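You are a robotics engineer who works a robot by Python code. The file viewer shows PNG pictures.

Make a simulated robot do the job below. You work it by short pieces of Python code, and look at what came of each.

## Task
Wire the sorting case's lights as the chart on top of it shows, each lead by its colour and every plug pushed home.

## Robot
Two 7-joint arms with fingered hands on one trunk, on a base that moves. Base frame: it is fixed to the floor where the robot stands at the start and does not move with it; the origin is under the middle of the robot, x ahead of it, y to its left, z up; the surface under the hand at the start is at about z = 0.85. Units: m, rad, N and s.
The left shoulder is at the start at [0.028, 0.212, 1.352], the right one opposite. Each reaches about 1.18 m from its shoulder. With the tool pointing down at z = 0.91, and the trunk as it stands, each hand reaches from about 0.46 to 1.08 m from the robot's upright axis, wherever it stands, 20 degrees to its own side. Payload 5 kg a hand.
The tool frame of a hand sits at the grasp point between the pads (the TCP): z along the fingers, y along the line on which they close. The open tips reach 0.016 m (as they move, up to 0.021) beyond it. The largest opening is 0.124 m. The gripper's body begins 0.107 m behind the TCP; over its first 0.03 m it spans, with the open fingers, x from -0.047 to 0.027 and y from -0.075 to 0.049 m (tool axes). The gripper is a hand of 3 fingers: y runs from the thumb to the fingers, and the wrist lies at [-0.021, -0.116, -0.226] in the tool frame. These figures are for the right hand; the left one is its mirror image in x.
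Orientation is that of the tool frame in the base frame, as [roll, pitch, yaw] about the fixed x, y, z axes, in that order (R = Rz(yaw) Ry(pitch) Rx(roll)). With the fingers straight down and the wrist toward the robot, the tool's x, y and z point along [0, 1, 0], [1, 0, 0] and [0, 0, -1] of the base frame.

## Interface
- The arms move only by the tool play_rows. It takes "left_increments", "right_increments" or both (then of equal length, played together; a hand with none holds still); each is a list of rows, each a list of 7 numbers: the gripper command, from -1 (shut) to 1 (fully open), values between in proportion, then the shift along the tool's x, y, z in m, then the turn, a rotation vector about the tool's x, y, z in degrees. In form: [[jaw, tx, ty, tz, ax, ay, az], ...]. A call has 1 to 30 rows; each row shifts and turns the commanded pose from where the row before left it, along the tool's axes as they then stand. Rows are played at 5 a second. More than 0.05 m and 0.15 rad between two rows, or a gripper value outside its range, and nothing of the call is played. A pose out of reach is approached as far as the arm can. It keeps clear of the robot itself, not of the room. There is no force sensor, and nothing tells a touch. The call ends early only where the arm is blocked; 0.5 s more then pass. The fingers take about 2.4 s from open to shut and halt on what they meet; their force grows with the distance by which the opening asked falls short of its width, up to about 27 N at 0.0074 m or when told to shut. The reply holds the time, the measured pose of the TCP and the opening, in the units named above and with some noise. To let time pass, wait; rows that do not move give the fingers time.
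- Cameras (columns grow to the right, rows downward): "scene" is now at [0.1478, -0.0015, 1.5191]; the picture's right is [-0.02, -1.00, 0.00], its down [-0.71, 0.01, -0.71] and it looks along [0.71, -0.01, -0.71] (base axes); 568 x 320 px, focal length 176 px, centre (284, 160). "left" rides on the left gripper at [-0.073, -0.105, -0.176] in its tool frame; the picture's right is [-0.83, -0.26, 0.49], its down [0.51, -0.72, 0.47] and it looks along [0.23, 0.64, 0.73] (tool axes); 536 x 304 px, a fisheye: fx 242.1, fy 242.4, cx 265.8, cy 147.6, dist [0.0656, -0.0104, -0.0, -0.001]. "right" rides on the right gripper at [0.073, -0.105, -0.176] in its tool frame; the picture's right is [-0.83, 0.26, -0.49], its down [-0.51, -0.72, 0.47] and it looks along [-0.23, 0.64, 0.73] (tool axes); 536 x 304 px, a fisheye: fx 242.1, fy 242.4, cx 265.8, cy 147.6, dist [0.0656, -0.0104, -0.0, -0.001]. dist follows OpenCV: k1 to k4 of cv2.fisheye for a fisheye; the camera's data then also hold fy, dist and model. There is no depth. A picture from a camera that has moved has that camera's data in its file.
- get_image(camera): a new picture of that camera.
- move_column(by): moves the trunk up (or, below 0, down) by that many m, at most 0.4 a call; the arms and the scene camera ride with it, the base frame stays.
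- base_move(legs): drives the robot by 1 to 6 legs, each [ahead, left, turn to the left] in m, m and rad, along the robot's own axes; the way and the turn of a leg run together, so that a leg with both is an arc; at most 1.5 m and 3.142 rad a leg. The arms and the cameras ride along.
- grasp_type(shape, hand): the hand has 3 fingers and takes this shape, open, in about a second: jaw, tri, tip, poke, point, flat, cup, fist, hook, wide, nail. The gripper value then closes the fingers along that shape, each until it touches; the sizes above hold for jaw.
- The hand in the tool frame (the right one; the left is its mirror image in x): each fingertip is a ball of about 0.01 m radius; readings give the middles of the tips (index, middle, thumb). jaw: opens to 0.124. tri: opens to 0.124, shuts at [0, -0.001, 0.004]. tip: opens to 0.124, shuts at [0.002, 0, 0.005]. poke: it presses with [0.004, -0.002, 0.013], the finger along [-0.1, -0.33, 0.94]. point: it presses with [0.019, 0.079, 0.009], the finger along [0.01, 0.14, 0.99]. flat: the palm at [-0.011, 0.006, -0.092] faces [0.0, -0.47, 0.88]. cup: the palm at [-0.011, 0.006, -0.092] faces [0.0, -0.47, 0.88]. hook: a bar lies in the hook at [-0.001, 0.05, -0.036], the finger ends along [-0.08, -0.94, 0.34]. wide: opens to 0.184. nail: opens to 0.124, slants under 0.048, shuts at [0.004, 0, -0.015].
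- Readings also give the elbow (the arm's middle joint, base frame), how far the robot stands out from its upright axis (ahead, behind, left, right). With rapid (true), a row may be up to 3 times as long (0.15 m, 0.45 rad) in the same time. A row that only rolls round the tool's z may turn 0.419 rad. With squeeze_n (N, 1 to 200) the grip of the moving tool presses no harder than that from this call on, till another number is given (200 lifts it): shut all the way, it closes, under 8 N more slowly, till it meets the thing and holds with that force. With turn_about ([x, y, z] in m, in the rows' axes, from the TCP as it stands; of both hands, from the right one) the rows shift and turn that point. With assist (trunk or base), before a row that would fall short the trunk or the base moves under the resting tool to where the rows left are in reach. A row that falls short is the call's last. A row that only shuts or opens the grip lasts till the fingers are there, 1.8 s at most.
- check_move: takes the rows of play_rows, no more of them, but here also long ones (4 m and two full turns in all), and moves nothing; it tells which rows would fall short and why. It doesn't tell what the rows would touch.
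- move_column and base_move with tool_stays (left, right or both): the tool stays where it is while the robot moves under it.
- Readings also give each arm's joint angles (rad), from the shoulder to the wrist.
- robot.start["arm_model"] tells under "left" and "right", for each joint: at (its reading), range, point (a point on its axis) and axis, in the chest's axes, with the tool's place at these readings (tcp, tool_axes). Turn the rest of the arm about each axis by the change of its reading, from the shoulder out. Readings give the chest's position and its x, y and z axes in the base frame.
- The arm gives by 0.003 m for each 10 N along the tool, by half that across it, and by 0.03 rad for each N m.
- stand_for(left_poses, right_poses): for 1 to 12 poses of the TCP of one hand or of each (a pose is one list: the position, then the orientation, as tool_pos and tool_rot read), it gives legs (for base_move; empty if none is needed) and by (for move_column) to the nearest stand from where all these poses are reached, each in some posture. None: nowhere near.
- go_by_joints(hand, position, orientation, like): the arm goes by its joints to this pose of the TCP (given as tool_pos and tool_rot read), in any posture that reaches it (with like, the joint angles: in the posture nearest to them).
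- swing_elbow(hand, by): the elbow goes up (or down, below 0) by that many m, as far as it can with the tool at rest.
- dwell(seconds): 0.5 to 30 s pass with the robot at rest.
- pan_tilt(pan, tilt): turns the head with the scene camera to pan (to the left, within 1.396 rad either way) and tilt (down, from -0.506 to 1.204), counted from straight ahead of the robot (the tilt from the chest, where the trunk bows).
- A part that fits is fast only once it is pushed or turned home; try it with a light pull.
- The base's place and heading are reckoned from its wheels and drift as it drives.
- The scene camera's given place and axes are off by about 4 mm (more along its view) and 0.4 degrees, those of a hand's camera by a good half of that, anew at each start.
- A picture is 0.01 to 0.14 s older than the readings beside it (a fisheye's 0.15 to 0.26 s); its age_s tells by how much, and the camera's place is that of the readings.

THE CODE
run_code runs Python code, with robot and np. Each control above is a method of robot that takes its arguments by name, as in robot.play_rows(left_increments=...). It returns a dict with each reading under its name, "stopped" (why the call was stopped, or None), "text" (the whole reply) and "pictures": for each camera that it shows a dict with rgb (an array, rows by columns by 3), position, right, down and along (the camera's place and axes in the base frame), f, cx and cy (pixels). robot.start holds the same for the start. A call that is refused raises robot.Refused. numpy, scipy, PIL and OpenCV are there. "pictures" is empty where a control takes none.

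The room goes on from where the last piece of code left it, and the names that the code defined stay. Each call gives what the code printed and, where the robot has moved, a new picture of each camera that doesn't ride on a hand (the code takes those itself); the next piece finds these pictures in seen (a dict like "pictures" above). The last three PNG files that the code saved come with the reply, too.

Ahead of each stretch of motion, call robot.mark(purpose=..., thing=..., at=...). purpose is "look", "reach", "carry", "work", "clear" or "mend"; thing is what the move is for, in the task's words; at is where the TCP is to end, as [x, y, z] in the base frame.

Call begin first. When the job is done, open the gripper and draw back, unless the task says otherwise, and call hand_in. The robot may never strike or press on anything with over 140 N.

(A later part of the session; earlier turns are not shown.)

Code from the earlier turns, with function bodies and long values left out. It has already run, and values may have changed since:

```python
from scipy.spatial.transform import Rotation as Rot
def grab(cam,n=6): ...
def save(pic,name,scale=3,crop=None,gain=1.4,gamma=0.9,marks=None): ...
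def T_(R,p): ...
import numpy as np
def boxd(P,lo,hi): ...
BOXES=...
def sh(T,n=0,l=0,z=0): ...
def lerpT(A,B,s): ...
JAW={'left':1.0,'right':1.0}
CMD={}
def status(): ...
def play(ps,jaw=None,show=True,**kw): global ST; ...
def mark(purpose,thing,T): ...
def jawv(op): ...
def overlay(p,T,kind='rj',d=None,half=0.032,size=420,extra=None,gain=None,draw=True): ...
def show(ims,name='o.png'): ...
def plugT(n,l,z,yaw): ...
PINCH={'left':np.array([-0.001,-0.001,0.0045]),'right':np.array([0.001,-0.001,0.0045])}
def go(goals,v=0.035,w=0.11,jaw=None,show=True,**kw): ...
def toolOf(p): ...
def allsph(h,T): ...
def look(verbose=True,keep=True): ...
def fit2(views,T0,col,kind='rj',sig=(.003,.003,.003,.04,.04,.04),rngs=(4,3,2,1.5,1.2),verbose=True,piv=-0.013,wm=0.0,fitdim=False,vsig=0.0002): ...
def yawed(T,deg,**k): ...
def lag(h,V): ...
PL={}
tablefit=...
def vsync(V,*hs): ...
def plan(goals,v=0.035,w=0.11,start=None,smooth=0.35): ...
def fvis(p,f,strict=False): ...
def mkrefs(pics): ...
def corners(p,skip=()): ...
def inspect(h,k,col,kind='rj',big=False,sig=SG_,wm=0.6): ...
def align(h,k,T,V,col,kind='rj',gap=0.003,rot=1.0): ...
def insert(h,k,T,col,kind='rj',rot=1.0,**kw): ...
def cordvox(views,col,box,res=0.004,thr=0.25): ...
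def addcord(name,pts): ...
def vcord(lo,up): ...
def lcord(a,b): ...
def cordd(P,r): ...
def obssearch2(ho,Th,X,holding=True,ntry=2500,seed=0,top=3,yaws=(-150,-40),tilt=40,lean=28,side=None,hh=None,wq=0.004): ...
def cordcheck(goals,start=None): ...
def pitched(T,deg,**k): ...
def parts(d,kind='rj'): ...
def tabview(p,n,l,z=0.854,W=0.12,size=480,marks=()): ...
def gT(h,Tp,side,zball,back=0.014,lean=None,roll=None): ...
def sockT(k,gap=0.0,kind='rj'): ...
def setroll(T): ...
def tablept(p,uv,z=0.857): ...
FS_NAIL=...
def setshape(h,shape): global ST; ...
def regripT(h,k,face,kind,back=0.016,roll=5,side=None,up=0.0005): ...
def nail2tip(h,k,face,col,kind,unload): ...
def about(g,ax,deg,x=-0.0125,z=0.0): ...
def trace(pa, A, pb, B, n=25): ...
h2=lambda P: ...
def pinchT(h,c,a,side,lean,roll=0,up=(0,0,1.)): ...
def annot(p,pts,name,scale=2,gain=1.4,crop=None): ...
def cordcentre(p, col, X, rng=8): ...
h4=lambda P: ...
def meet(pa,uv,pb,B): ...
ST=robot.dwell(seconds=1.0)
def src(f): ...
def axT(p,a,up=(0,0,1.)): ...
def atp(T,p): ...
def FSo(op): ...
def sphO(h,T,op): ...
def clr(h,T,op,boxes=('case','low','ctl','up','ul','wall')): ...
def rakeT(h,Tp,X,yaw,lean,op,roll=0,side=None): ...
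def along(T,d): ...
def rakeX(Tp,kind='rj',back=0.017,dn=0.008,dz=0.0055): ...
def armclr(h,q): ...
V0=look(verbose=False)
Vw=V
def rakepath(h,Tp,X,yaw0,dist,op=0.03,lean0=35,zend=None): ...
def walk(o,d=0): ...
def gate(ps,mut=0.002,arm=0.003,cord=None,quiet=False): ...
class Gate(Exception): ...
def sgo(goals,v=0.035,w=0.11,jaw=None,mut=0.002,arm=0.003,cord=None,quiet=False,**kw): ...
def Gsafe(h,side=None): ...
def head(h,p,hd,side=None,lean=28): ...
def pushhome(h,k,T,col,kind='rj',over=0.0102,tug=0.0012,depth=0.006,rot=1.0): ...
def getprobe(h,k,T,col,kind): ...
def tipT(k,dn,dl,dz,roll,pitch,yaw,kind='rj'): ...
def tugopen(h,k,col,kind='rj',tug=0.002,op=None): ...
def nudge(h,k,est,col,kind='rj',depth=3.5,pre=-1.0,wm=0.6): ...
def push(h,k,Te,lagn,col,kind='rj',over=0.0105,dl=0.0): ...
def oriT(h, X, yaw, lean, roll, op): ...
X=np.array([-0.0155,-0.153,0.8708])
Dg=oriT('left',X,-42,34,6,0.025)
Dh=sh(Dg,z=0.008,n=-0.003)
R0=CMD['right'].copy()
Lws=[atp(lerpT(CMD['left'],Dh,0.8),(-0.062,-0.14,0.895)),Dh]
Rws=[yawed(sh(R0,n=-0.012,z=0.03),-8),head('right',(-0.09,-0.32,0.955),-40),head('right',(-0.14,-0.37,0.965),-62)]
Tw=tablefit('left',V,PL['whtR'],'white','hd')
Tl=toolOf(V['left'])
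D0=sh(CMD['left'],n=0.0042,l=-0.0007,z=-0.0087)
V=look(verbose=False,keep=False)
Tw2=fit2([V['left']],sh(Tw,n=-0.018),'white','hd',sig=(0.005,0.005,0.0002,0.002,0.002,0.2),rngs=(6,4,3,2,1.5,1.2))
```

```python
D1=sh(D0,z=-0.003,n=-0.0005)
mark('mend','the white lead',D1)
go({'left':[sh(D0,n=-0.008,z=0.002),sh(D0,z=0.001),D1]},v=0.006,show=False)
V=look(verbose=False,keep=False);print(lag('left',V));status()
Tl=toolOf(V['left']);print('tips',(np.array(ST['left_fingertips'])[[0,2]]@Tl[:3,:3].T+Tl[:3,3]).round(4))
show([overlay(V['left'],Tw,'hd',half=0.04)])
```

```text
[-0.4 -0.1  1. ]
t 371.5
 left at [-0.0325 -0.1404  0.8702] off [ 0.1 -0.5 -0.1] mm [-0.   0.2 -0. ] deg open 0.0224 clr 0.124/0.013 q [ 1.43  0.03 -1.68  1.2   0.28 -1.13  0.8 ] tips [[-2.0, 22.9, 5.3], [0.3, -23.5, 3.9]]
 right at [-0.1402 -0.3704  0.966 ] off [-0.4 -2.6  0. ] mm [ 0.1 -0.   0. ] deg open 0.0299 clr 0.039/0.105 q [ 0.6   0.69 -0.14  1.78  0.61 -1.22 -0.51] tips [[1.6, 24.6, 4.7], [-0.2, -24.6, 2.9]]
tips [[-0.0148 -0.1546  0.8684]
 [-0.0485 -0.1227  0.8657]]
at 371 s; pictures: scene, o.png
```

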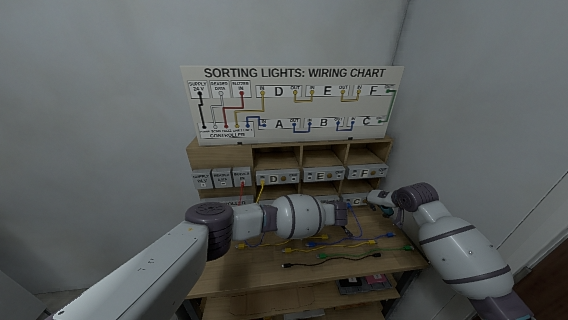

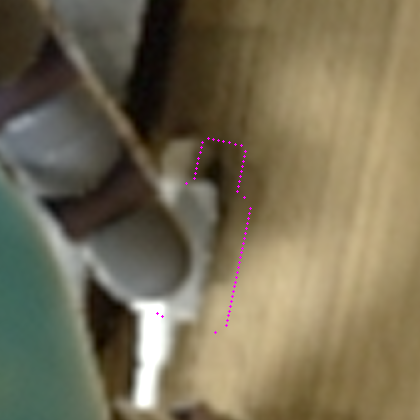

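```python
V=look(verbose=True,keep=False)
Tw2=fit2([V['left']],sh(Tw,n=0.008),'white','hd',sig=(0.005,0.005,0.0002,0.002,0.002,0.2),rngs=(4,3,2,1.5,1.2))
show([overlay(V['left'],Tw2,'hd',half=0.04,size=500),overlay(V['right'],Tw2,'hd',half=0.05,size=500),overlay(V['right'],Tw2,'hd',half=0.05,size=500,draw=False)])
save(V['right'],'r.png',scale=2)
```

```text
left Eout cBin Bi Eo Ci | dropped  [-0.3  0.5 -0.6  0.3 -0.1 -2.2] e 0.8
right Fin cEout cEout Fi Ci | dropped  [-0.1  0.4 -0.  -0.1  0.1 -0.1] e 0.8
plug [ 0.0006 -0.1683  0.8564] rpy [ -0.  -0. -91.] d [-0.9  6.   0. ] sd [0.5 0.6 0.2] [0.1 0.1 1.8] n [15] mad px 0.15
at 371 s; pictures: o.png, r.png
```

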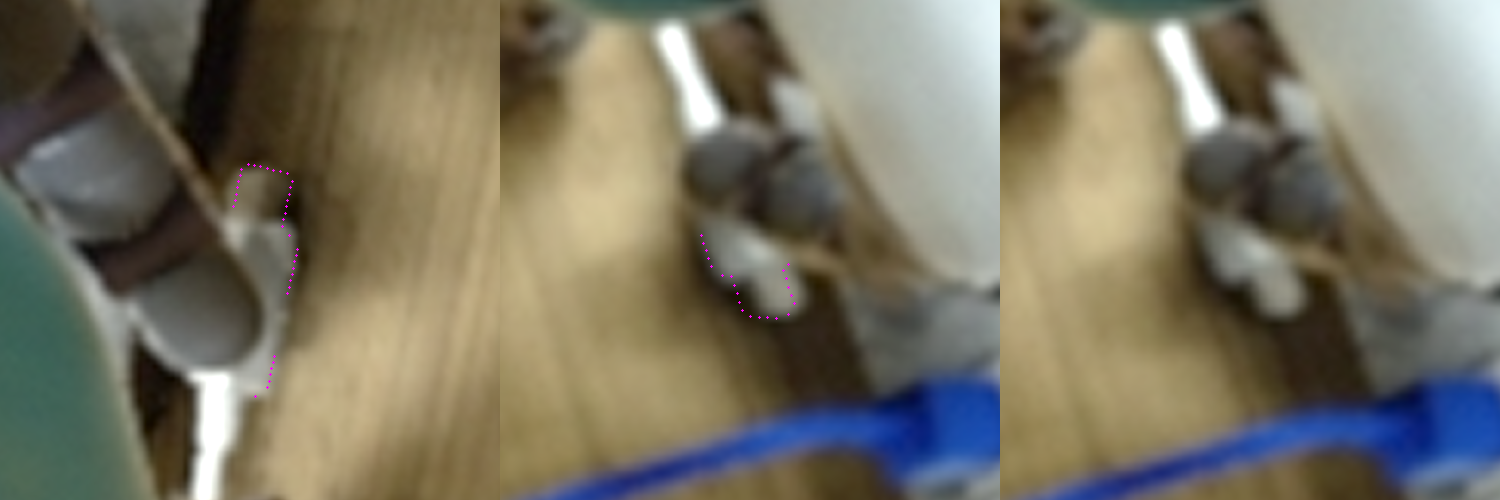

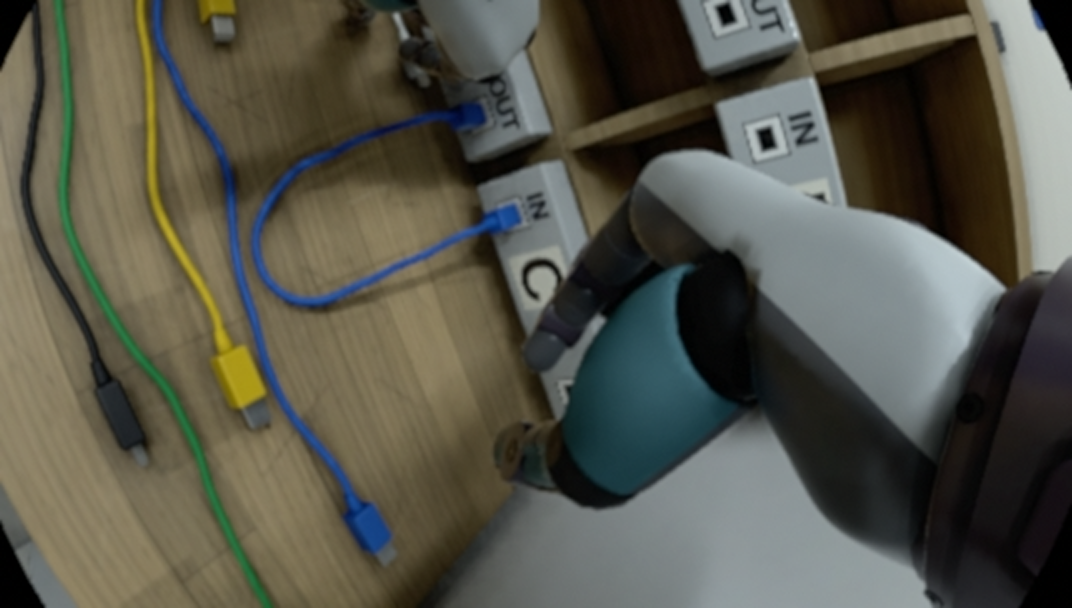

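```python
Tw3=fit2([V['left'],V['right']],Tw2,'white','hd',sig=(0.003,0.003,0.0002,0.002,0.002,0.05),rngs=(3,2,1.5,1.2))
X=np.array([-0.003,-0.153,0.8692]);out=[]
qL=np.array(ST['left_joint angles'])
for yaw in (-55,-65,-75,-85,-95):
  for lean in (40,48,56,64):
    for roll in (-5,0,5,10):
      for op in (0.004,0.023):
        T=oriT('left',X,yaw,lean,roll,op);c=clr('left',T,op);P,r_=sphO('left',T,op)
        cd=cordd(P,r_)-0.004
        low=(P[4:,2]-r_[4:]).min()-0.8514
        rot=np.degrees(Rot.from_matrix(CMD['left'][:3,:3].T@T[:3,:3]).magnitude())
        if low>0.0055 and c[0]>-0.001 and cd>0.004: out.append((rot,yaw,lean,roll,op,c[0],c[1],cd,low,P[4,0],P[4,1],P[9,2]))
out.sort()
for o in out[:20]:print(np.round(o,4))
```

```text
plug [ 0.0013 -0.1686  0.8564] rpy [ -0.   -0.  -90.2] d [ 0.4  0.5 -0. ] sd [0.5 0.5 0.2] [0.1 0.1 1.5] n [16, 7] mad px 0.15
at 371 s; pictures: none, as the robot has not moved
```

```python
for X in (np.array([-0.003,-0.153,0.8692]),np.array([-0.005,-0.153,0.8692])):
  print(X)
  for yaw in (-55,-70,-85,-100):
    for lean in (40,50,60):
      for roll in (0,8):
        op=0.023
        T=oriT('left',X,yaw,lean,roll,op);c=clr('left',T,op);P,r_=sphO('left',T,op)
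        d=boxd(P,*BOXES['low'])-r_
        print(yaw,lean,roll,(d[[0,1,2,4,5,6,8]]*1000).round(1),'cord %.3f'%(cordd(P,r_)),'low',((P[4:,2]-r_[4:]).min()-0.8514).round(4),P[4].round(3))
```

```text
[-0.003  -0.153   0.8692]
-55 40 0 [-1.1 -5.1 -1.2 18.6 27.  38.2  4.5] cord 0.020 low 0.0097 [-0.028 -0.116  0.872]
-55 40 8 [-1.1 -4.1  0.8 20.9 28.2 39.8  8.4] cord 0.026 low 0.0036 [-0.028 -0.117  0.865]
-55 50 0 [-1.2 -3.5  2.1 18.9 28.6 41.5 11.2] cord 0.010 low 0.0098 [-0.028 -0.117  0.872]
-55 50 8 [-1.2 -2.7  3.8 21.2 29.8 42.8 14.8] cord 0.015 low 0.0036 [-0.028 -0.117  0.866]
-55 60 0 [-1.3 -1.9  4.8 19.3 30.  44.2 17.2] cord -0.000 low 0.0098 [-0.029 -0.117  0.872]
-55 60 8 [-1.2 -1.3  6.2 21.5 31.4 45.3 20.4] cord 0.005 low 0.0031 [-0.029 -0.117  0.866]
-70 40 0 [-1.2 -3.   3.8  9.  15.7 26.1  6.6] cord 0.025 low 0.0097 [-0.018 -0.111  0.872]
-70 40 8 [-1.1 -2.5  5.  12.3 16.8 27.   8.9] cord 0.032 low 0.0036 [-0.018 -0.111  0.865]
-70 50 0 [-1.3 -1.2  7.6  9.3 17.5 29.8 14.3] cord 0.017 low 0.0098 [-0.018 -0.111  0.872]
-70 50 8 [-1.2 -0.7  8.6 12.6 18.8 30.6 16.4] cord 0.024 low 0.0036 [-0.018 -0.111  0.866]
-70 60 0 [-1.3  0.5 10.7  9.7 19.1 33.  21.2] cord 0.012 low 0.0098 [-0.018 -0.112  0.872]
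-70 60 8 [-1.3  0.8 11.5 12.9 20.7 33.6 23. ] cord 0.018 low 0.0031 [-0.018 -0.112  0.866]
-85 40 0 [-1.2 -1.3  7.9 -0.   2.7 11.4  7.3] cord 0.031 low 0.0097 [-0.006 -0.109  0.872]
-85 40 8 [-1.1 -1.2  8.2  5.3  4.2 11.6  7.9] cord 0.037 low 0.0036 [-0.006 -0.109  0.865]
-85 50 0 [-1.3  0.6 11.9  0.2  4.6 15.4 15.4] cord 0.028 low 0.0098 [-0.007 -0.109  0.872]
-85 50 8 [-1.3  0.7 12.2  5.5  6.5 15.6 16. ] cord 0.034 low 0.0036 [-0.007 -0.109  0.866]
-85 60 0 [-1.3  2.4 15.2  0.5  6.4 18.7 22.7] cord 0.026 low 0.0098 [-0.007 -0.109  0.872]
-85 60 8 [-1.3  2.4 15.5  5.7  8.7 18.9 23.2] cord 0.032 low 0.0031 [-0.007 -0.109  0.866]
-100 40 0 [ -1.2  -0.1  10.9  -2.1 -11.1  -4.9   6.6] cord 0.039 low 0.0097 [ 0.005 -0.11   0.872]
-100 40 8 [-1.2 -0.4 10.3  4.  -5.4 -5.4  5.4] cord 0.045 low 0.0036 [ 0.005 -0.11   0.865]
-100 50 0 [-1.3  1.8 14.9 -2.2 -9.1 -1.  14.7] cord 0.038 low 0.0098 [ 0.005 -0.109  0.872]
-100 50 8 [-1.3  1.6 14.3  4.  -3.6 -1.4 13.6] cord 0.044 low 0.0036 [ 0.005 -0.11   0.866]
-100 60 0 [-1.4  3.6 18.2 -2.2 -7.   2.3 21.9] cord 0.039 low 0.0098 [ 0.004 -0.109  0.872]
-100 60 8 [-1.3  3.3 17.7  4.  -1.4  2.2 21. ] cord 0.043 low 0.0031 [ 0.004 -0.11   0.866]
[-0.005  -0.153   0.8692]
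-55 40 0 [-0.5 -3.1  0.8 20.5 29.  40.2  6.5] cord 0.020 low 0.0097 [-0.03  -0.116  0.872]
-55 40 8 [-0.4 -2.1  2.8 22.7 30.1 41.8 10.4] cord 0.025 low 0.0036 [-0.03  -0.117  0.865]
-55 50 0 [-0.5 -1.5  4.1 20.9 30.6 43.5 13.2] cord 0.010 low 0.0098 [-0.03  -0.117  0.872]
-55 50 8 [-0.4 -0.7  5.8 23.  31.8 44.8 16.8] cord 0.015 low 0.0036 [-0.03  -0.117  0.866]
-55 60 0 [-0.5  0.1  6.8 21.2 32.  46.2 19.2] cord -0.000 low 0.0098 [-0.031 -0.117  0.872]
-55 60 8 [-0.4  0.6  8.2 23.3 33.3 47.2 22.4] cord 0.005 low 0.0031 [-0.031 -0.117  0.866]
-70 40 0 [-0.6 -1.   5.8 10.8 17.7 28.1  8.6] cord 0.025 low 0.0097 [-0.02  -0.111  0.872]
-70 40 8 [-0.5 -0.5  7.  13.9 18.8 29.  10.9] cord 0.031 low 0.0036 [-0.02  -0.111  0.865]
-70 50 0 [-0.6  0.8  9.6 11.1 19.5 31.8 16.3] cord 0.017 low 0.0098 [-0.02  -0.111  0.872]
-70 50 8 [-0.5  1.3 10.6 14.2 20.8 32.6 18.4] cord 0.024 low 0.0036 [-0.02  -0.111  0.866]
-70 60 0 [-0.6  2.5 12.7 11.5 21.1 35.  23.2] cord 0.012 low 0.0098 [-0.02  -0.112  0.872]
-70 60 8 [-0.5  2.8 13.5 14.5 22.6 35.6 25. ] cord 0.018 low 0.0031 [-0.02  -0.112  0.866]
-85 40 0 [-0.6  0.7  9.9  1.3  4.7 13.4  9.3] cord 0.031 low 0.0097 [-0.008 -0.109  0.872]
-85 40 8 [-0.6  0.8 10.2  6.2  6.  13.6  9.9] cord 0.037 low 0.0036 [-0.008 -0.109  0.865]
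-85 50 0 [-0.7  2.6 13.9  1.5  6.6 17.4 17.4] cord 0.029 low 0.0098 [-0.009 -0.109  0.872]
-85 50 8 [-0.6  2.7 14.2  6.4  8.3 17.6 18. ] cord 0.034 low 0.0036 [-0.009 -0.109  0.866]
-85 60 0 [-0.6  4.4 17.2  1.9  8.4 20.7 24.7] cord 0.026 low 0.0098 [-0.009 -0.109  0.872]
-85 60 8 [-0.6  4.4 17.5  6.6 10.5 20.9 25.2] cord 0.032 low 0.0031 [-0.009 -0.109  0.866]
-100 40 0 [-0.6  1.9 12.9 -2.1 -9.1 -2.9  8.6] cord 0.039 low 0.0097 [ 0.003 -0.11   0.872]
-100 40 8 [-0.6  1.6 12.3  4.  -4.9 -3.4  7.4] cord 0.045 low 0.0036 [ 0.003 -0.11   0.865]
-100 50 0 [-0.7  3.8 16.9 -2.2 -7.2  1.  16.7] cord 0.039 low 0.0098 [ 0.003 -0.109  0.872]
-100 50 8 [-0.6  3.6 16.3  4.  -2.8  0.6 15.6] cord 0.044 low 0.0036 [ 0.003 -0.11   0.866]
-100 60 0 [-0.6  5.6 20.2 -2.2 -5.2  4.3 23.9] cord 0.040 low 0.0098 [ 0.002 -0.109  0.872]
-100 60 8 [-0.6  5.3 19.7  4.  -0.4  4.2 23. ] cord 0.043 low 0.0031 [ 0.002 -0.11   0.866]
at 371 s; pictures: none, as the robot has not moved
```

```python
save(V['left'],'l.png',scale=2)
show([tabview(Vw['left'],-0.04,-0.02,0.8535,W=0.2,size=640),tabview(V0['right'],-0.04,0.12,0.8535,W=0.3,size=640)])
show([tabview(V['left'],-0.04,-0.08,0.8535,W=0.2,size=640),tabview(V0['left'],-0.04,0.12,0.8535,W=0.3,size=640)],'o2.png')
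```

```text
at 371 s; pictures: l.png, o.png, o2.png
```

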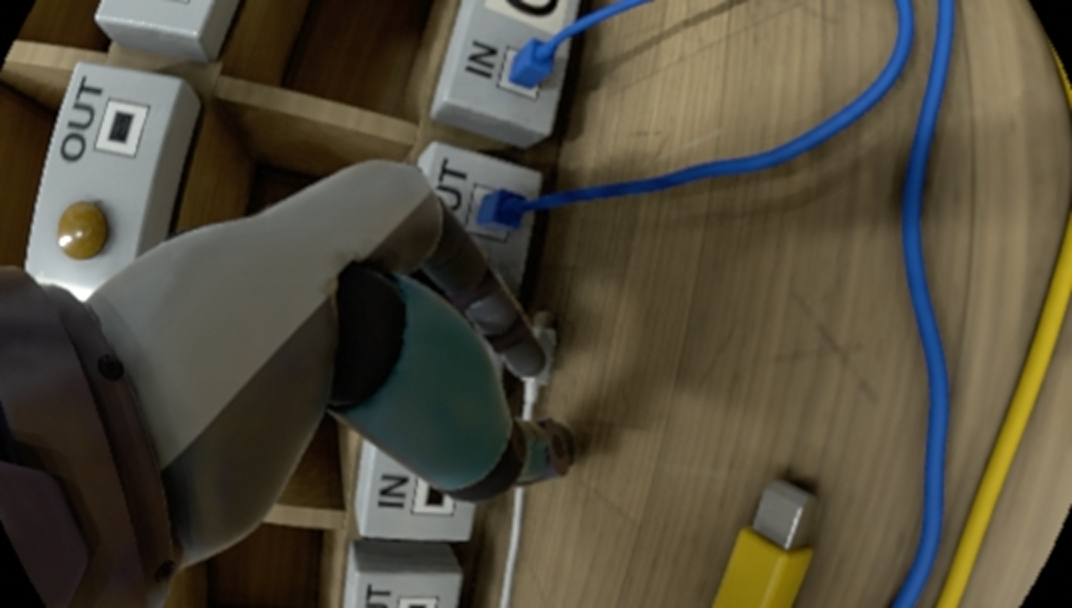

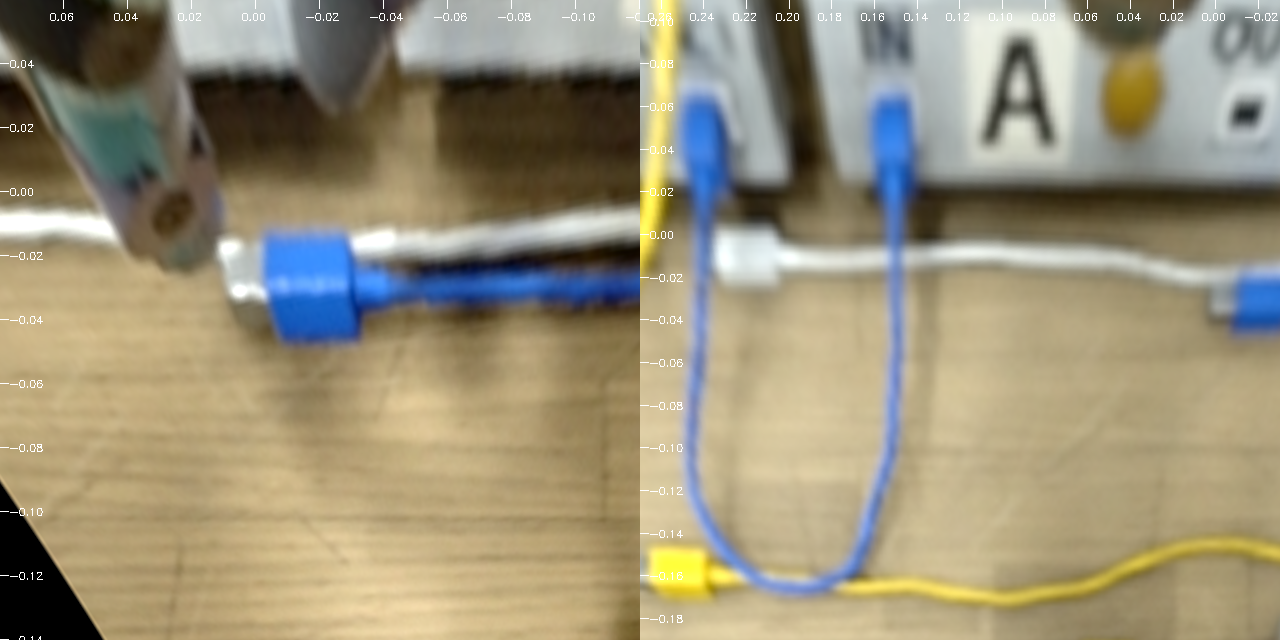

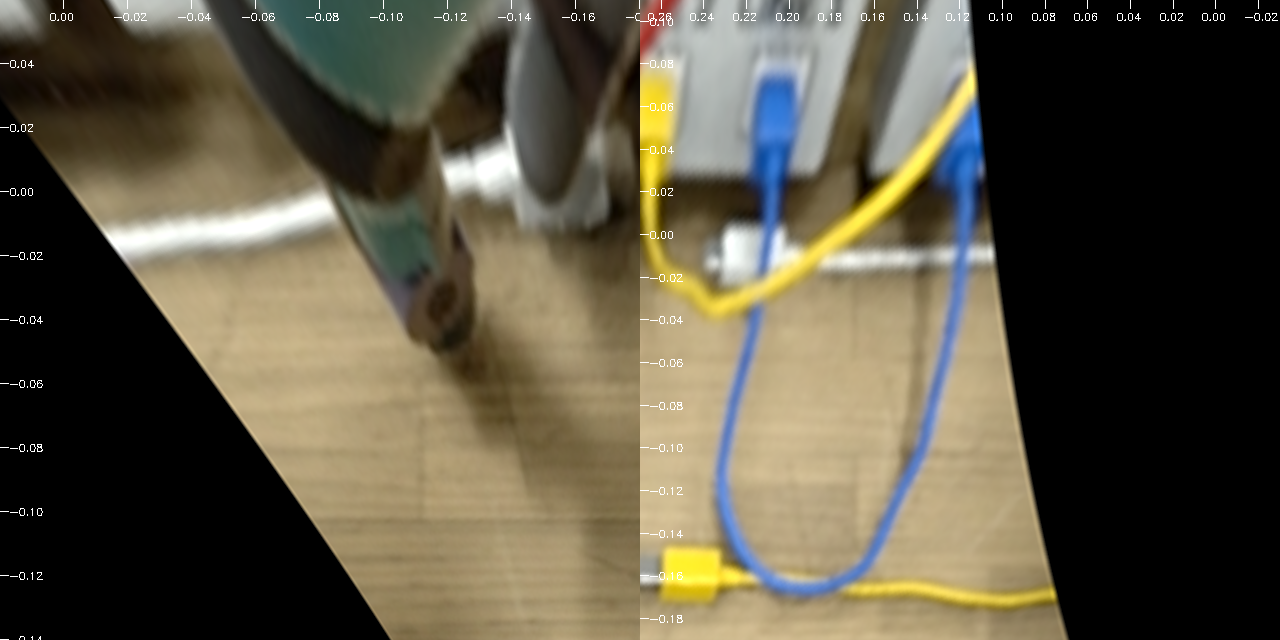

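```python
def lin(T0,Ws,step=0.006,w=0.09):
    out=[T0.copy()];A=T0
    for i,B in enumerate(Ws):
        s_=step[i] if isinstance(step,(list,tuple)) else step
        d=np.linalg.norm(B[:3,3]-A[:3,3]);a=Rot.from_matrix(A[:3,:3].T@B[:3,:3]).magnitude()
        n=max(1,int(np.ceil(max(d/s_,a/w))))
        out+= [lerpT(A,B,(j+1)/n) for j in range(n)];A=B
    return out
def splay(ps,jaw=None,mut=0.002,arm=0.003,quiet=False,**kw):
    n=max(len(v) for v in ps.values());ps={h:v+[v[-1]]*(n-len(v)) for h,v in ps.items()}
    if not gate(ps,mut,arm,None,quiet): raise Gate()
    return play(ps,jaw=jaw,show=False,**kw)
vsync(V,'left') if False else None
o=lambda X,yaw=-66,lean=46,roll=-3:oriT('left',X,yaw,lean,roll,0.023)
Ws=[oriT('left',(-0.028,-0.14,0.874),-48,37,3,0.023),o((-0.03,-0.06,0.876)),o((-0.017,-0.05,0.871)),o((-0.008,-0.05,0.868)),o((-0.003,-0.05,0.8612))]
for t in Ws:
    P,r_=sphO('left',t,0.023);print(((boxd(P,*BOXES['low'])-r_)*1000).round(1)[[0,1,2,3,4,5,6,8]],(P[4]).round(3))
ps={'left':lin(CMD['left'],Ws,step=[0.008,0.02,0.008,0.004,0.003])}
gate(ps)
```

```text
[17.1 18.8 21.2 26.4 46.9 56.4 67.6 28. ] [-0.057 -0.107  0.874]
[18.7 24.3 31.3 41.2 37.1 46.7 58.3 36.7] [-0.048 -0.02   0.881]
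[ 7.1 11.3 18.3 28.2 24.4 33.7 45.3 23.7] [-0.035 -0.01   0.876]
[ 1.9  2.4  9.3 19.2 16.1 24.7 36.3 14.7] [-0.026 -0.01   0.873]
[ 6.6  0.7  4.3 14.2 14.4 20.1 31.3  9.7] [-0.021 -0.01   0.866]
rows 18 {'left': [0.114, 0.013, 0.431, 0.0]} mut 0.118 cord {'left': 0.026} OK
at 371 s; pictures: none, as the robot has not moved
```

```python
mark('mend','the white lead',Ws[-1])
splay(ps,quiet=True)
V=look(verbose=True,keep=False);print(lag('left',V));status()
Tl=toolOf(V['left']);print('tips',(np.array(ST['left_fingertips'])[[0,2]]@Tl[:3,:3].T+Tl[:3,3]).round(4))
Tc_=T_(np.eye(3),(-0.008,-0.05,0.858))
show([overlay(V['left'],Tc_,'hd',half=0.05,size=560,draw=False),overlay(V['right'],Tc_,'hd',half=0.08,size=560,draw=False)])
```

```text
left Eout cFin Bo Eo Fi | dropped  [-0.3 -0.5 -2.3  0.3 -0.3  0. ] e 0.6
right Fin cEout cEout cEout Bo Fi Ci | dropped  [ 0.1  0.5  0.1 -0.2  0.2 -0.2] e 0.7
[-3.3 -0.6  1.7]
t 375.1
 left at [-0.0151 -0.0329  0.8684] off [-1.1 -1.4  0.8] mm [ 0.1 -0.  -0. ] deg open 0.0224 clr 0.114/0.019 q [ 1.52  0.28 -1.83  1.43  0.28 -0.89  0.46] tips [[-2.0, 22.9, 5.3], [0.3, -23.5, 3.9]]
 right at [-0.1403 -0.3703  0.9656] off [-0.5 -2.5 -0.4] mm [ 0.1 -0.   0. ] deg open 0.0299 clr 0.039/0.105 q [ 0.6   0.69 -0.15  1.78  0.61 -1.22 -0.51] tips [[1.6, 24.6, 4.7], [-0.2, -24.6, 2.9]]
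tips [[-0.0059 -0.0517  0.8629]
 [-0.0242 -0.0093  0.868 ]]
at 375 s; pictures: scene, o.png
```

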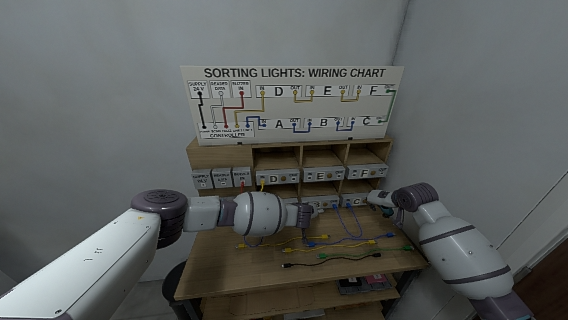

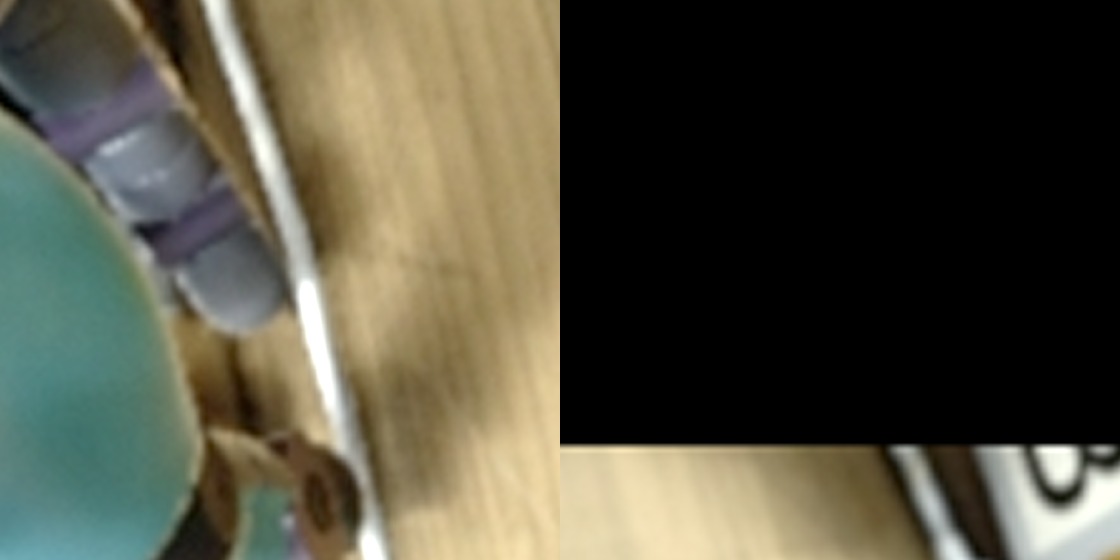

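```python
Ws=[o((-0.009,-0.05,0.8608)),o((-0.048,-0.058,0.8606),-60,42,-2)]
mark('work','the white lead',Ws[-1])
splay({'left':lin(CMD['left'],Ws,step=[0.003,0.006])},quiet=True)
V=look(verbose=False,keep=False);print(lag('left',V));status()
Tl=toolOf(V['left']);print('tips',(np.array(ST['left_fingertips'])[[0,2]]@Tl[:3,:3].T+Tl[:3,3]).round(4))
save(V['left'],'l.png',scale=2);show([tabview(V['left'],-0.05,-0.1,0.8535,W=0.24,size=640)])
```

```text
[ 0.1 -0.2  0.1]
t 377.5
 left at [-0.0618 -0.0424  0.8666] off [-1.1 -1.9 -0.2] mm [-0.2  0.1 -0.3] deg open 0.0250 clr 0.123/0.033 q [ 1.49  0.27 -1.8   1.52  0.29 -1.04  0.57] tips [[-2.3, 23.2, 4.2], [0.3, -23.5, 3.9]]
 right at [-0.1406 -0.3702  0.9655] off [-0.8 -2.3 -0.5] mm [ 0.1 -0.   0. ] deg open 0.0299 clr 0.039/0.106 q [ 0.6   0.69 -0.15  1.78  0.61 -1.22 -0.52] tips [[1.6, 24.6, 4.7], [-0.2, -24.6, 2.9]]
tips [[-0.048  -0.0601  0.8615]
 [-0.0699 -0.0189  0.8649]]
at 378 s; pictures: scene, l.png, o.png
```

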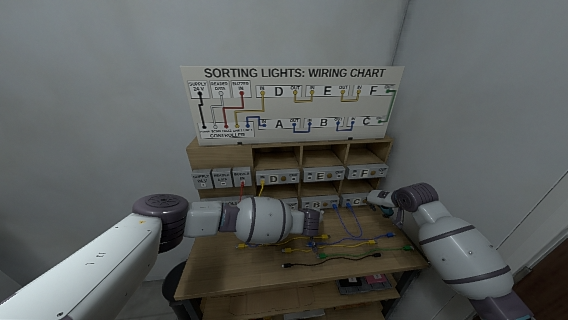

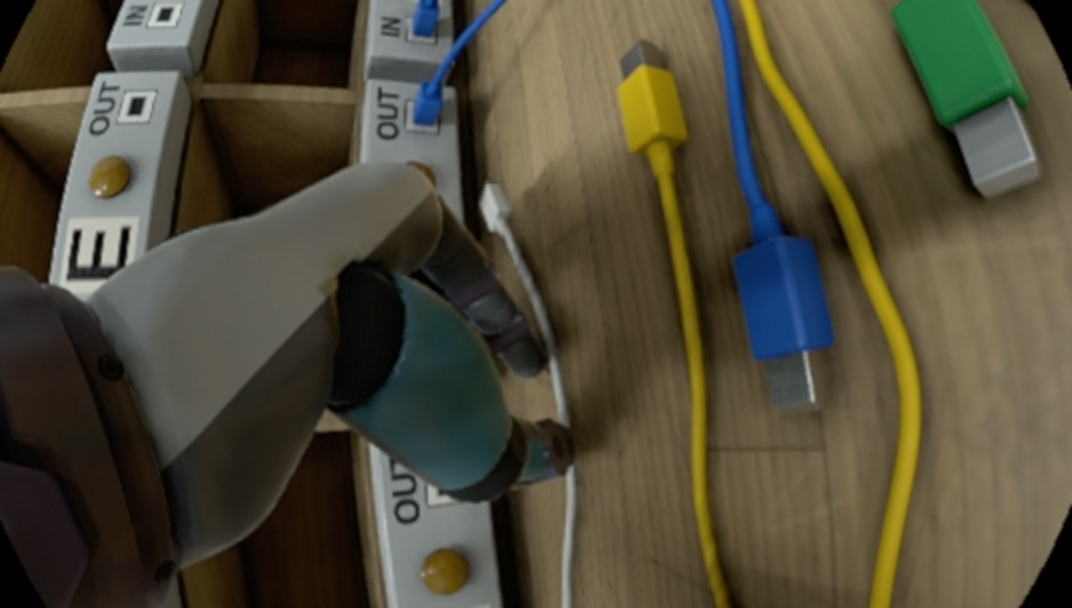

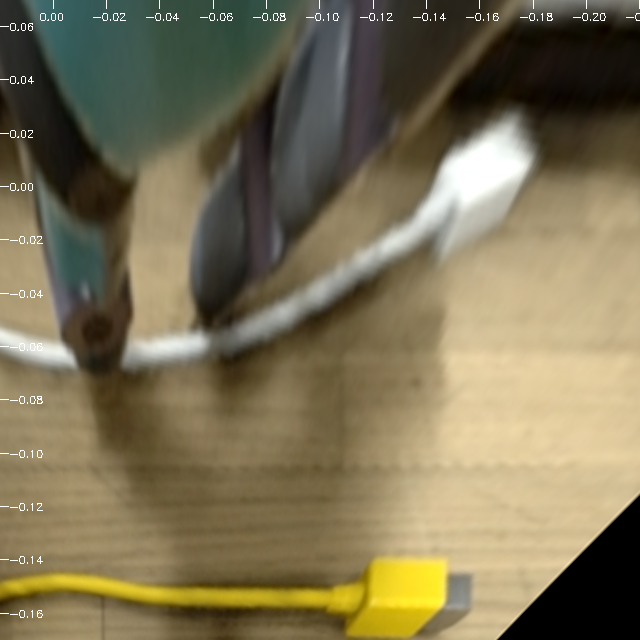

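```python
Ws=[o((-0.064,-0.078,0.8606),-56,40,-6),o((-0.085,-0.115,0.8606),-50,38,-7)]
splay({'left':lin(CMD['left'],Ws,step=0.007)},quiet=False)
V=look(verbose=False,keep=False);print(lag('left',V));status()
Tl=toolOf(V['left']);print('tips',(np.array(ST['left_fingertips'])[[0,2]]@Tl[:3,:3].T+Tl[:3,3]).round(4))
save(V['left'],'l.png',scale=2);show([tabview(V['left'],-0.07,-0.12,0.8535,W=0.24,size=640),tabview(V['right'],-0.07,-0.12,0.8535,W=0.24,size=640)])
```

```text
rows 12 {'left': [0.123, 0.033, 0.501, 0.0]} mut 0.120 cord {'left': 0.052} OK
[-0.6 -0.1  0.7]
t 380.2
 left at [-0.0994 -0.101   0.8694] off [ 0.4 -0.8  0.6] mm [-0.3 -0.1 -0.2] deg open 0.0245 clr 0.141/0.041 q [ 1.48  0.1  -1.74  1.4   0.44 -1.25  0.6 ] tips [[-2.3, 23.2, 4.2], [0.3, -23.5, 3.9]]
 right at [-0.141  -0.3706  0.9662] off [-1.1 -2.8  0.2] mm [ 0.1 -0.   0. ] deg open 0.0299 clr 0.039/0.105 q [ 0.6   0.69 -0.14  1.78  0.61 -1.22 -0.52] tips [[1.6, 24.6, 4.7], [-0.2, -24.6, 2.9]]
tips [[-0.0853 -0.117   0.8621]
 [-0.1136 -0.0804  0.8693]]
at 380 s; pictures: scene, l.png, o.png
```

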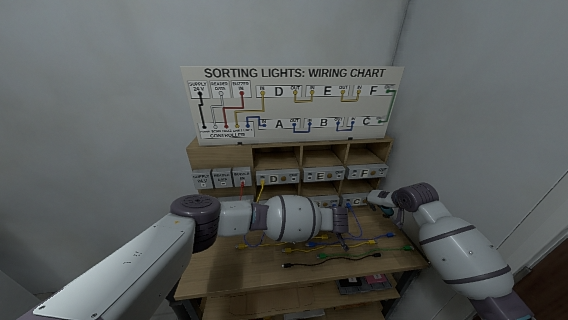

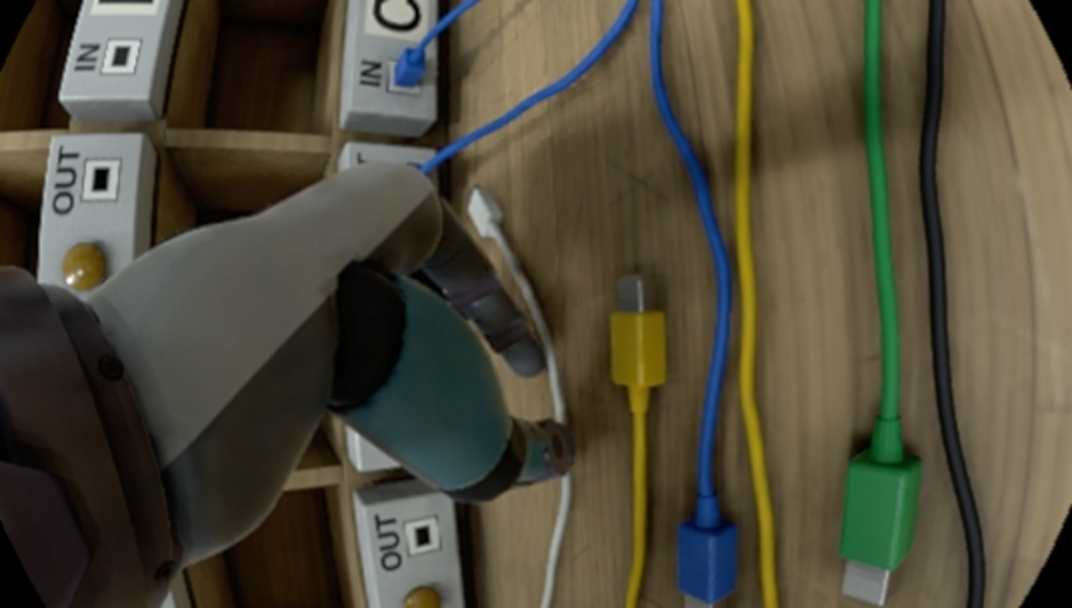

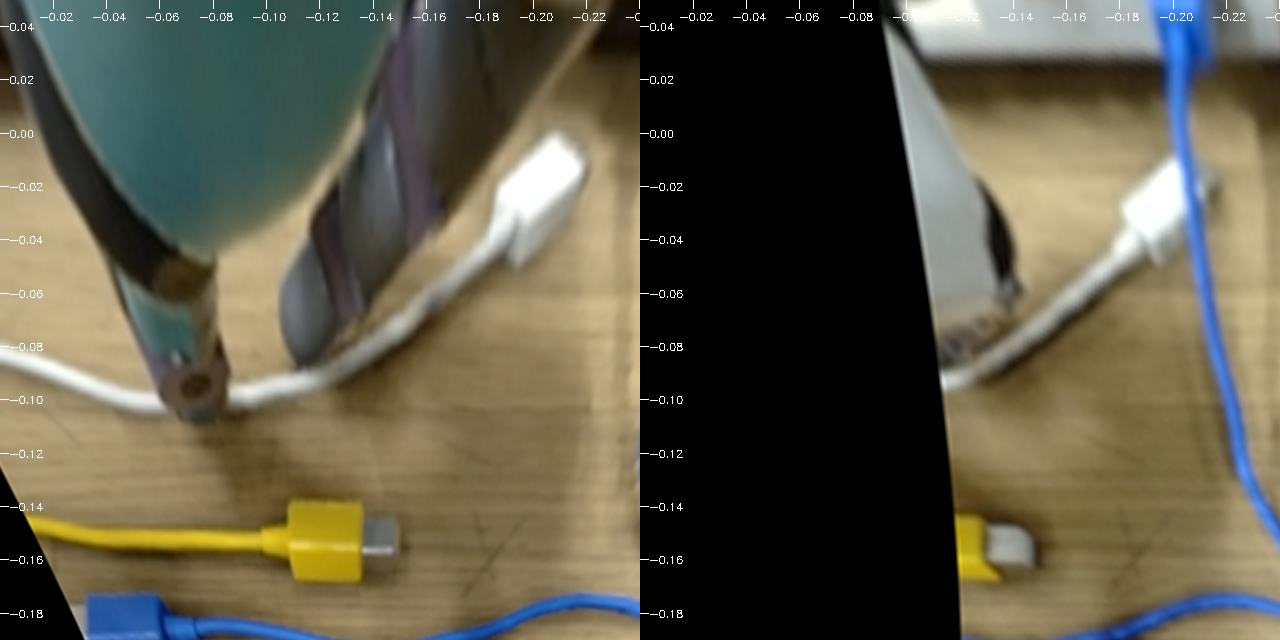

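```python
Ws=[o((-0.124,-0.088,0.8606),-50,38,-9)]
splay({'left':lin(CMD['left'],Ws,step=0.006)},quiet=False)
V=look(verbose=False,keep=False);print(lag('left',V));status()
save(V['left'],'l.png',scale=2);sc=grab('scene')
show([tabview(V['left'],-0.08,-0.11,0.8535,W=0.24,size=640),tabview(V['right'],-0.08,-0.11,0.8535,W=0.24,size=640)])
save(sc,'s.png',scale=6,crop=(190,190,200,90)) if False else None
```

```text
rows 9 {'left': [0.14, 0.04, 0.502, 0.0]} mut 0.121 cord {'left': 0.052} OK
[-1.9 -3.6  2. ]
t 382.5
 left at [-0.1388 -0.0744  0.8701] off [-0.2 -1.   0.6] mm [ 0.2 -0.4 -0.3] deg open 0.0246 clr 0.144/0.043 q [ 1.48  0.15 -1.76  1.53  0.45 -1.34  0.62] tips [[-1.9, 20.1, 5.1], [0.3, -23.5, 3.9]]
 right at [-0.1409 -0.3708  0.9662] off [-1.  -2.9  0.2] mm [ 0.1 -0.   0. ] deg open 0.0299 clr 0.039/0.105 q [ 0.59  0.69 -0.14  1.78  0.61 -1.22 -0.52] tips [[1.6, 24.6, 4.7], [-0.2, -24.6, 2.9]]
at 382 s; pictures: scene, l.png, o.png
```

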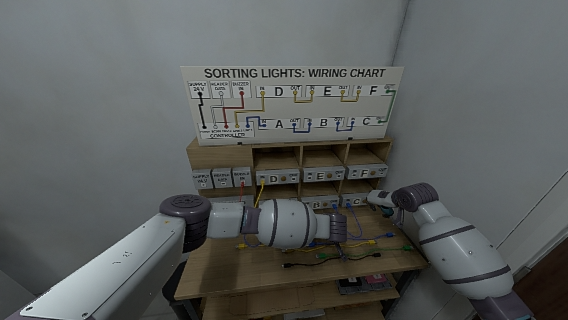

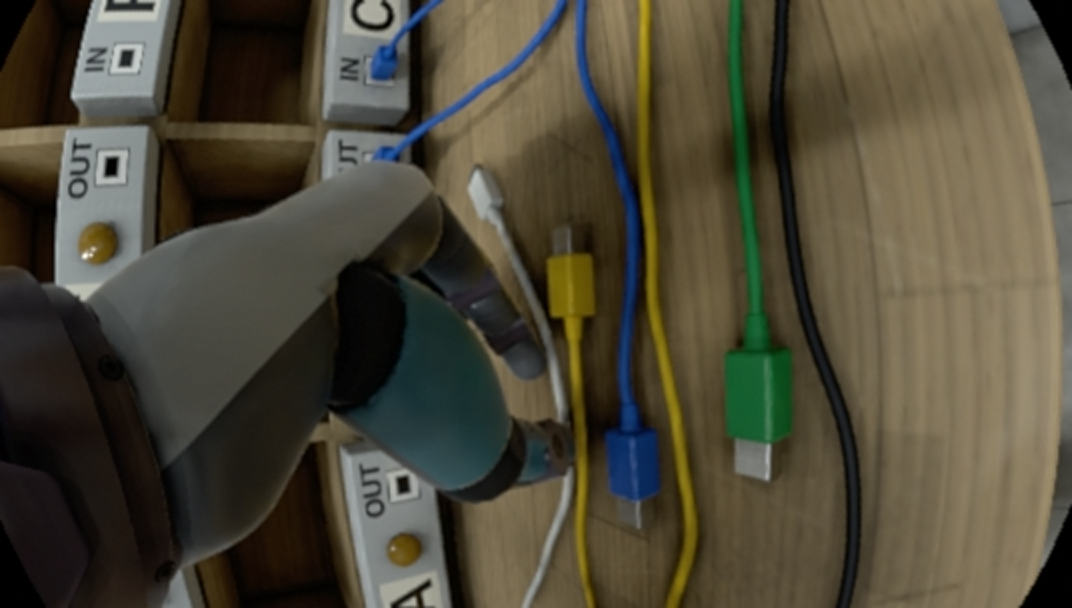

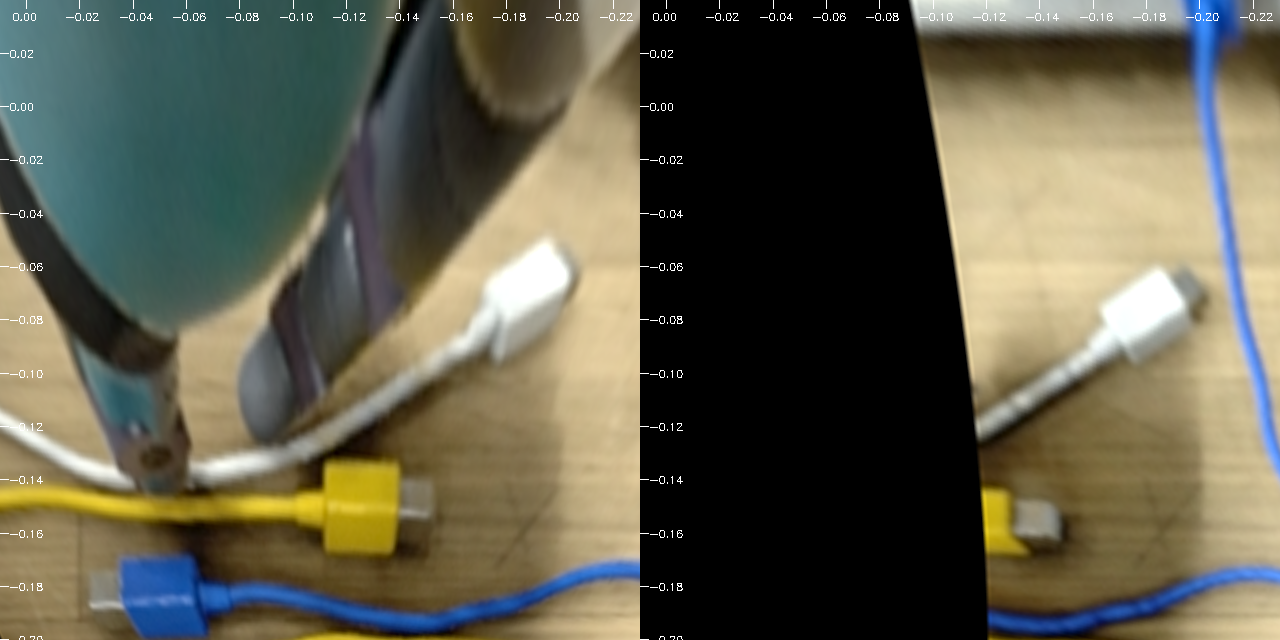

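```python
Tw=fit2([V['left'],V['right']],plugT(-0.071,-0.192,0.8564,-57),'white','hd',sig=(0.004,0.004,0.0002,0.002,0.002,0.1),rngs=(5,3,2,1.5,1.2));PL['whtR']=Tw
show([overlay(V['left'],Tw,'hd'),overlay(V['right'],Tw,'hd')])
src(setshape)
L0=CMD['left'].copy()
Lws=[sh(L0,n=0.003,z=0.02),head('left',(-0.17,0.0,0.93),52),head('left',(-0.215,0.09,0.96),58)]
mark('clear','the white lead',Lws[-1])
sgo({'left':Lws},v=0.035,jaw={'left':jawv(0.06)})
mark('reach','the white lead',T_(np.eye(3),Tw[:3,3]))
setshape('right','nail');setshape('left','nail')
V=look();vsync(V,'left','right');status();sc=grab('scene')
save(V['left'],'l.png',scale=2)
print(PINCH,JAW)
```

```text
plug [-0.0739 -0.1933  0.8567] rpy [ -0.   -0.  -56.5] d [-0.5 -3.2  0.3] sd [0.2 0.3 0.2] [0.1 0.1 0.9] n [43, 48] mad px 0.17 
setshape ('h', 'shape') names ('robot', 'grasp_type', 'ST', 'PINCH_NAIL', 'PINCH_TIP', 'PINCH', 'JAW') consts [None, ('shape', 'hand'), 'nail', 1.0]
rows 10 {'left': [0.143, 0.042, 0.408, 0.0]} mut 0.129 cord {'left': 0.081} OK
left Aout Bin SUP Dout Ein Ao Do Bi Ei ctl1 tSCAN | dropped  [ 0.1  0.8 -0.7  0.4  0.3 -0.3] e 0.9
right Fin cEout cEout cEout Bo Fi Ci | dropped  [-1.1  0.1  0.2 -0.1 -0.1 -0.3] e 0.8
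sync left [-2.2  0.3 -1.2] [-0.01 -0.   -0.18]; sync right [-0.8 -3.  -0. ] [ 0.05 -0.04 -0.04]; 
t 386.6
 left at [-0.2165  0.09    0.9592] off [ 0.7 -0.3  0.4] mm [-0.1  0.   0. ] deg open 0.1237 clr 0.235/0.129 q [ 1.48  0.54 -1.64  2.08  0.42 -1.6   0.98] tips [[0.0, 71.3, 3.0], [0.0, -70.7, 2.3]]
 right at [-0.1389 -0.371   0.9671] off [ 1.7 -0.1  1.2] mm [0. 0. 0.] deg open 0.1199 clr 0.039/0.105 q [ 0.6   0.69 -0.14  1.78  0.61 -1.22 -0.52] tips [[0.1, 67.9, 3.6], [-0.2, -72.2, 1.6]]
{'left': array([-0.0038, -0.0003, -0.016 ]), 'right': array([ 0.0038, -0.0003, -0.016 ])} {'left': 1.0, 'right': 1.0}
at 387 s; pictures: scene, o.png, l.png
```

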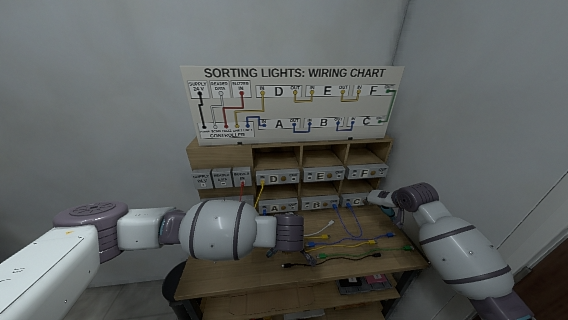

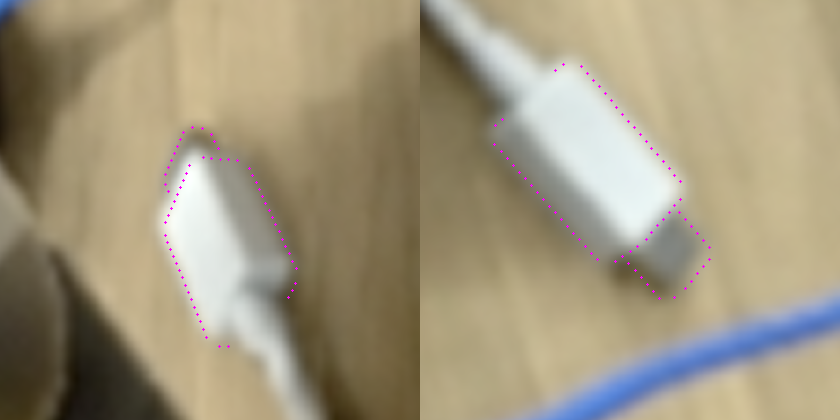

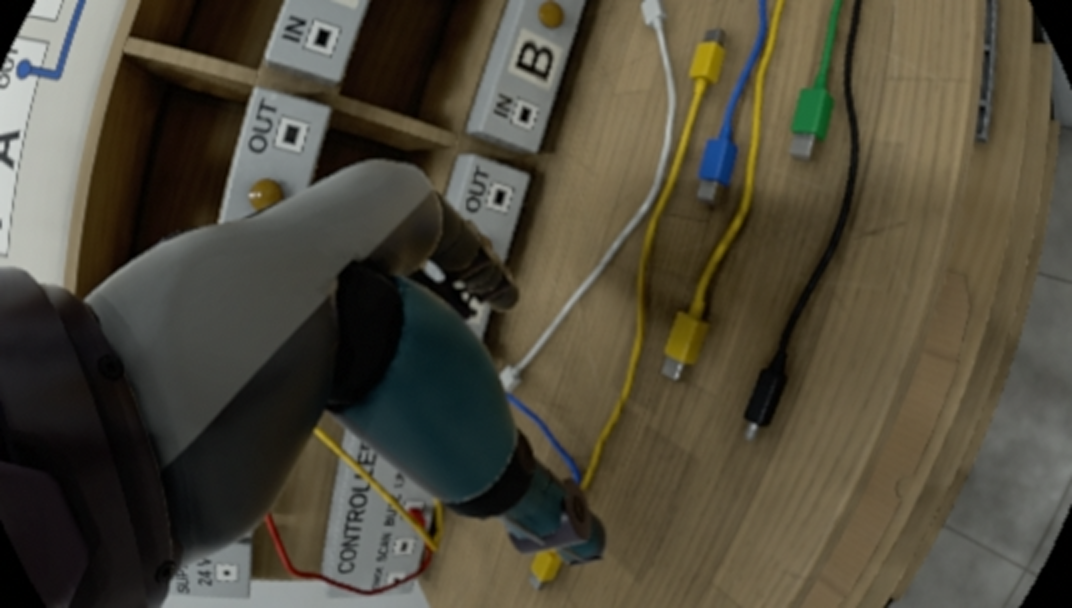

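```python
print(FS_NAIL.round(4));FS=FS_NAIL
ZN=0.8608
gr=gT('right',Tw,1,ZN,0.016,28);print(gr.round(3))
P,r_=allsph('right',gr);print(((np.min([boxd(P,*BOXES[b]) for b in ('case','low','up')],0)-r_)*1000).round(0),cordd(P,r_))
Hh=sh(gr,z=0.022)
Rws=[atp(lerpT(CMD['right'],Hh,0.6),(-0.11,-0.24,0.955)),sh(Hh,z=0.025,l=0.0),Hh]
gate(plan({'right':Rws+[gr]},0.03,0.11))
Tb=fit2([V['left']],PL['blkL'],'black','dc',sig=(0.004,0.004,0.0003,0.002,0.002,0.1),rngs=(5,3,2,1.5,1.2),fitdim=True)
show([overlay(V['left'],Tb[0],'dc',d=Tb[1]),overlay(V['left'],Tb[0],'dc',draw=False)])
```

```text
[[ 0.005   0.013  -0.015   0.0105]
 [ 0.004   0.027  -0.024   0.011 ]
 [ 0.003   0.041  -0.034   0.012 ]
 [ 0.      0.045  -0.055   0.013 ]
 [ 0.003  -0.016  -0.017   0.011 ]
 [ 0.003  -0.031  -0.023   0.011 ]
 [ 0.002  -0.046  -0.029   0.015 ]
 [ 0.     -0.052  -0.055   0.018 ]
 [-0.015   0.03   -0.052   0.013 ]
 [-0.013  -0.004  -0.064   0.01  ]]
[[-0.487  0.834  0.259 -0.076]
 [ 0.737  0.551 -0.392 -0.189]
 [-0.469  0.    -0.883  0.848]
 [ 0.     0.     0.     1.   ]]
[221. 131. 102.  59. 117.  42. 107.  64.  52.  41.  40.  86.  99. 109. 116.  45.  80. 147.] 0.0018250063577959557
rows 14 {'right': [0.039, 0.019, 0.684, 0.0]} mut 0.115 cord {'right': 0.002} OK
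plug [-0.2672  0.0766  0.8569] rpy [ 0.  -0.  89.9] d [ 0.   0.9 -0. ] sd [0.3 0.3 0.3] [0.1 0.1 0.5] n [61] mad px 0.06 [27.5 11.7 10.4 10.   5.5  5.5]
at 387 s; pictures: o.png
```

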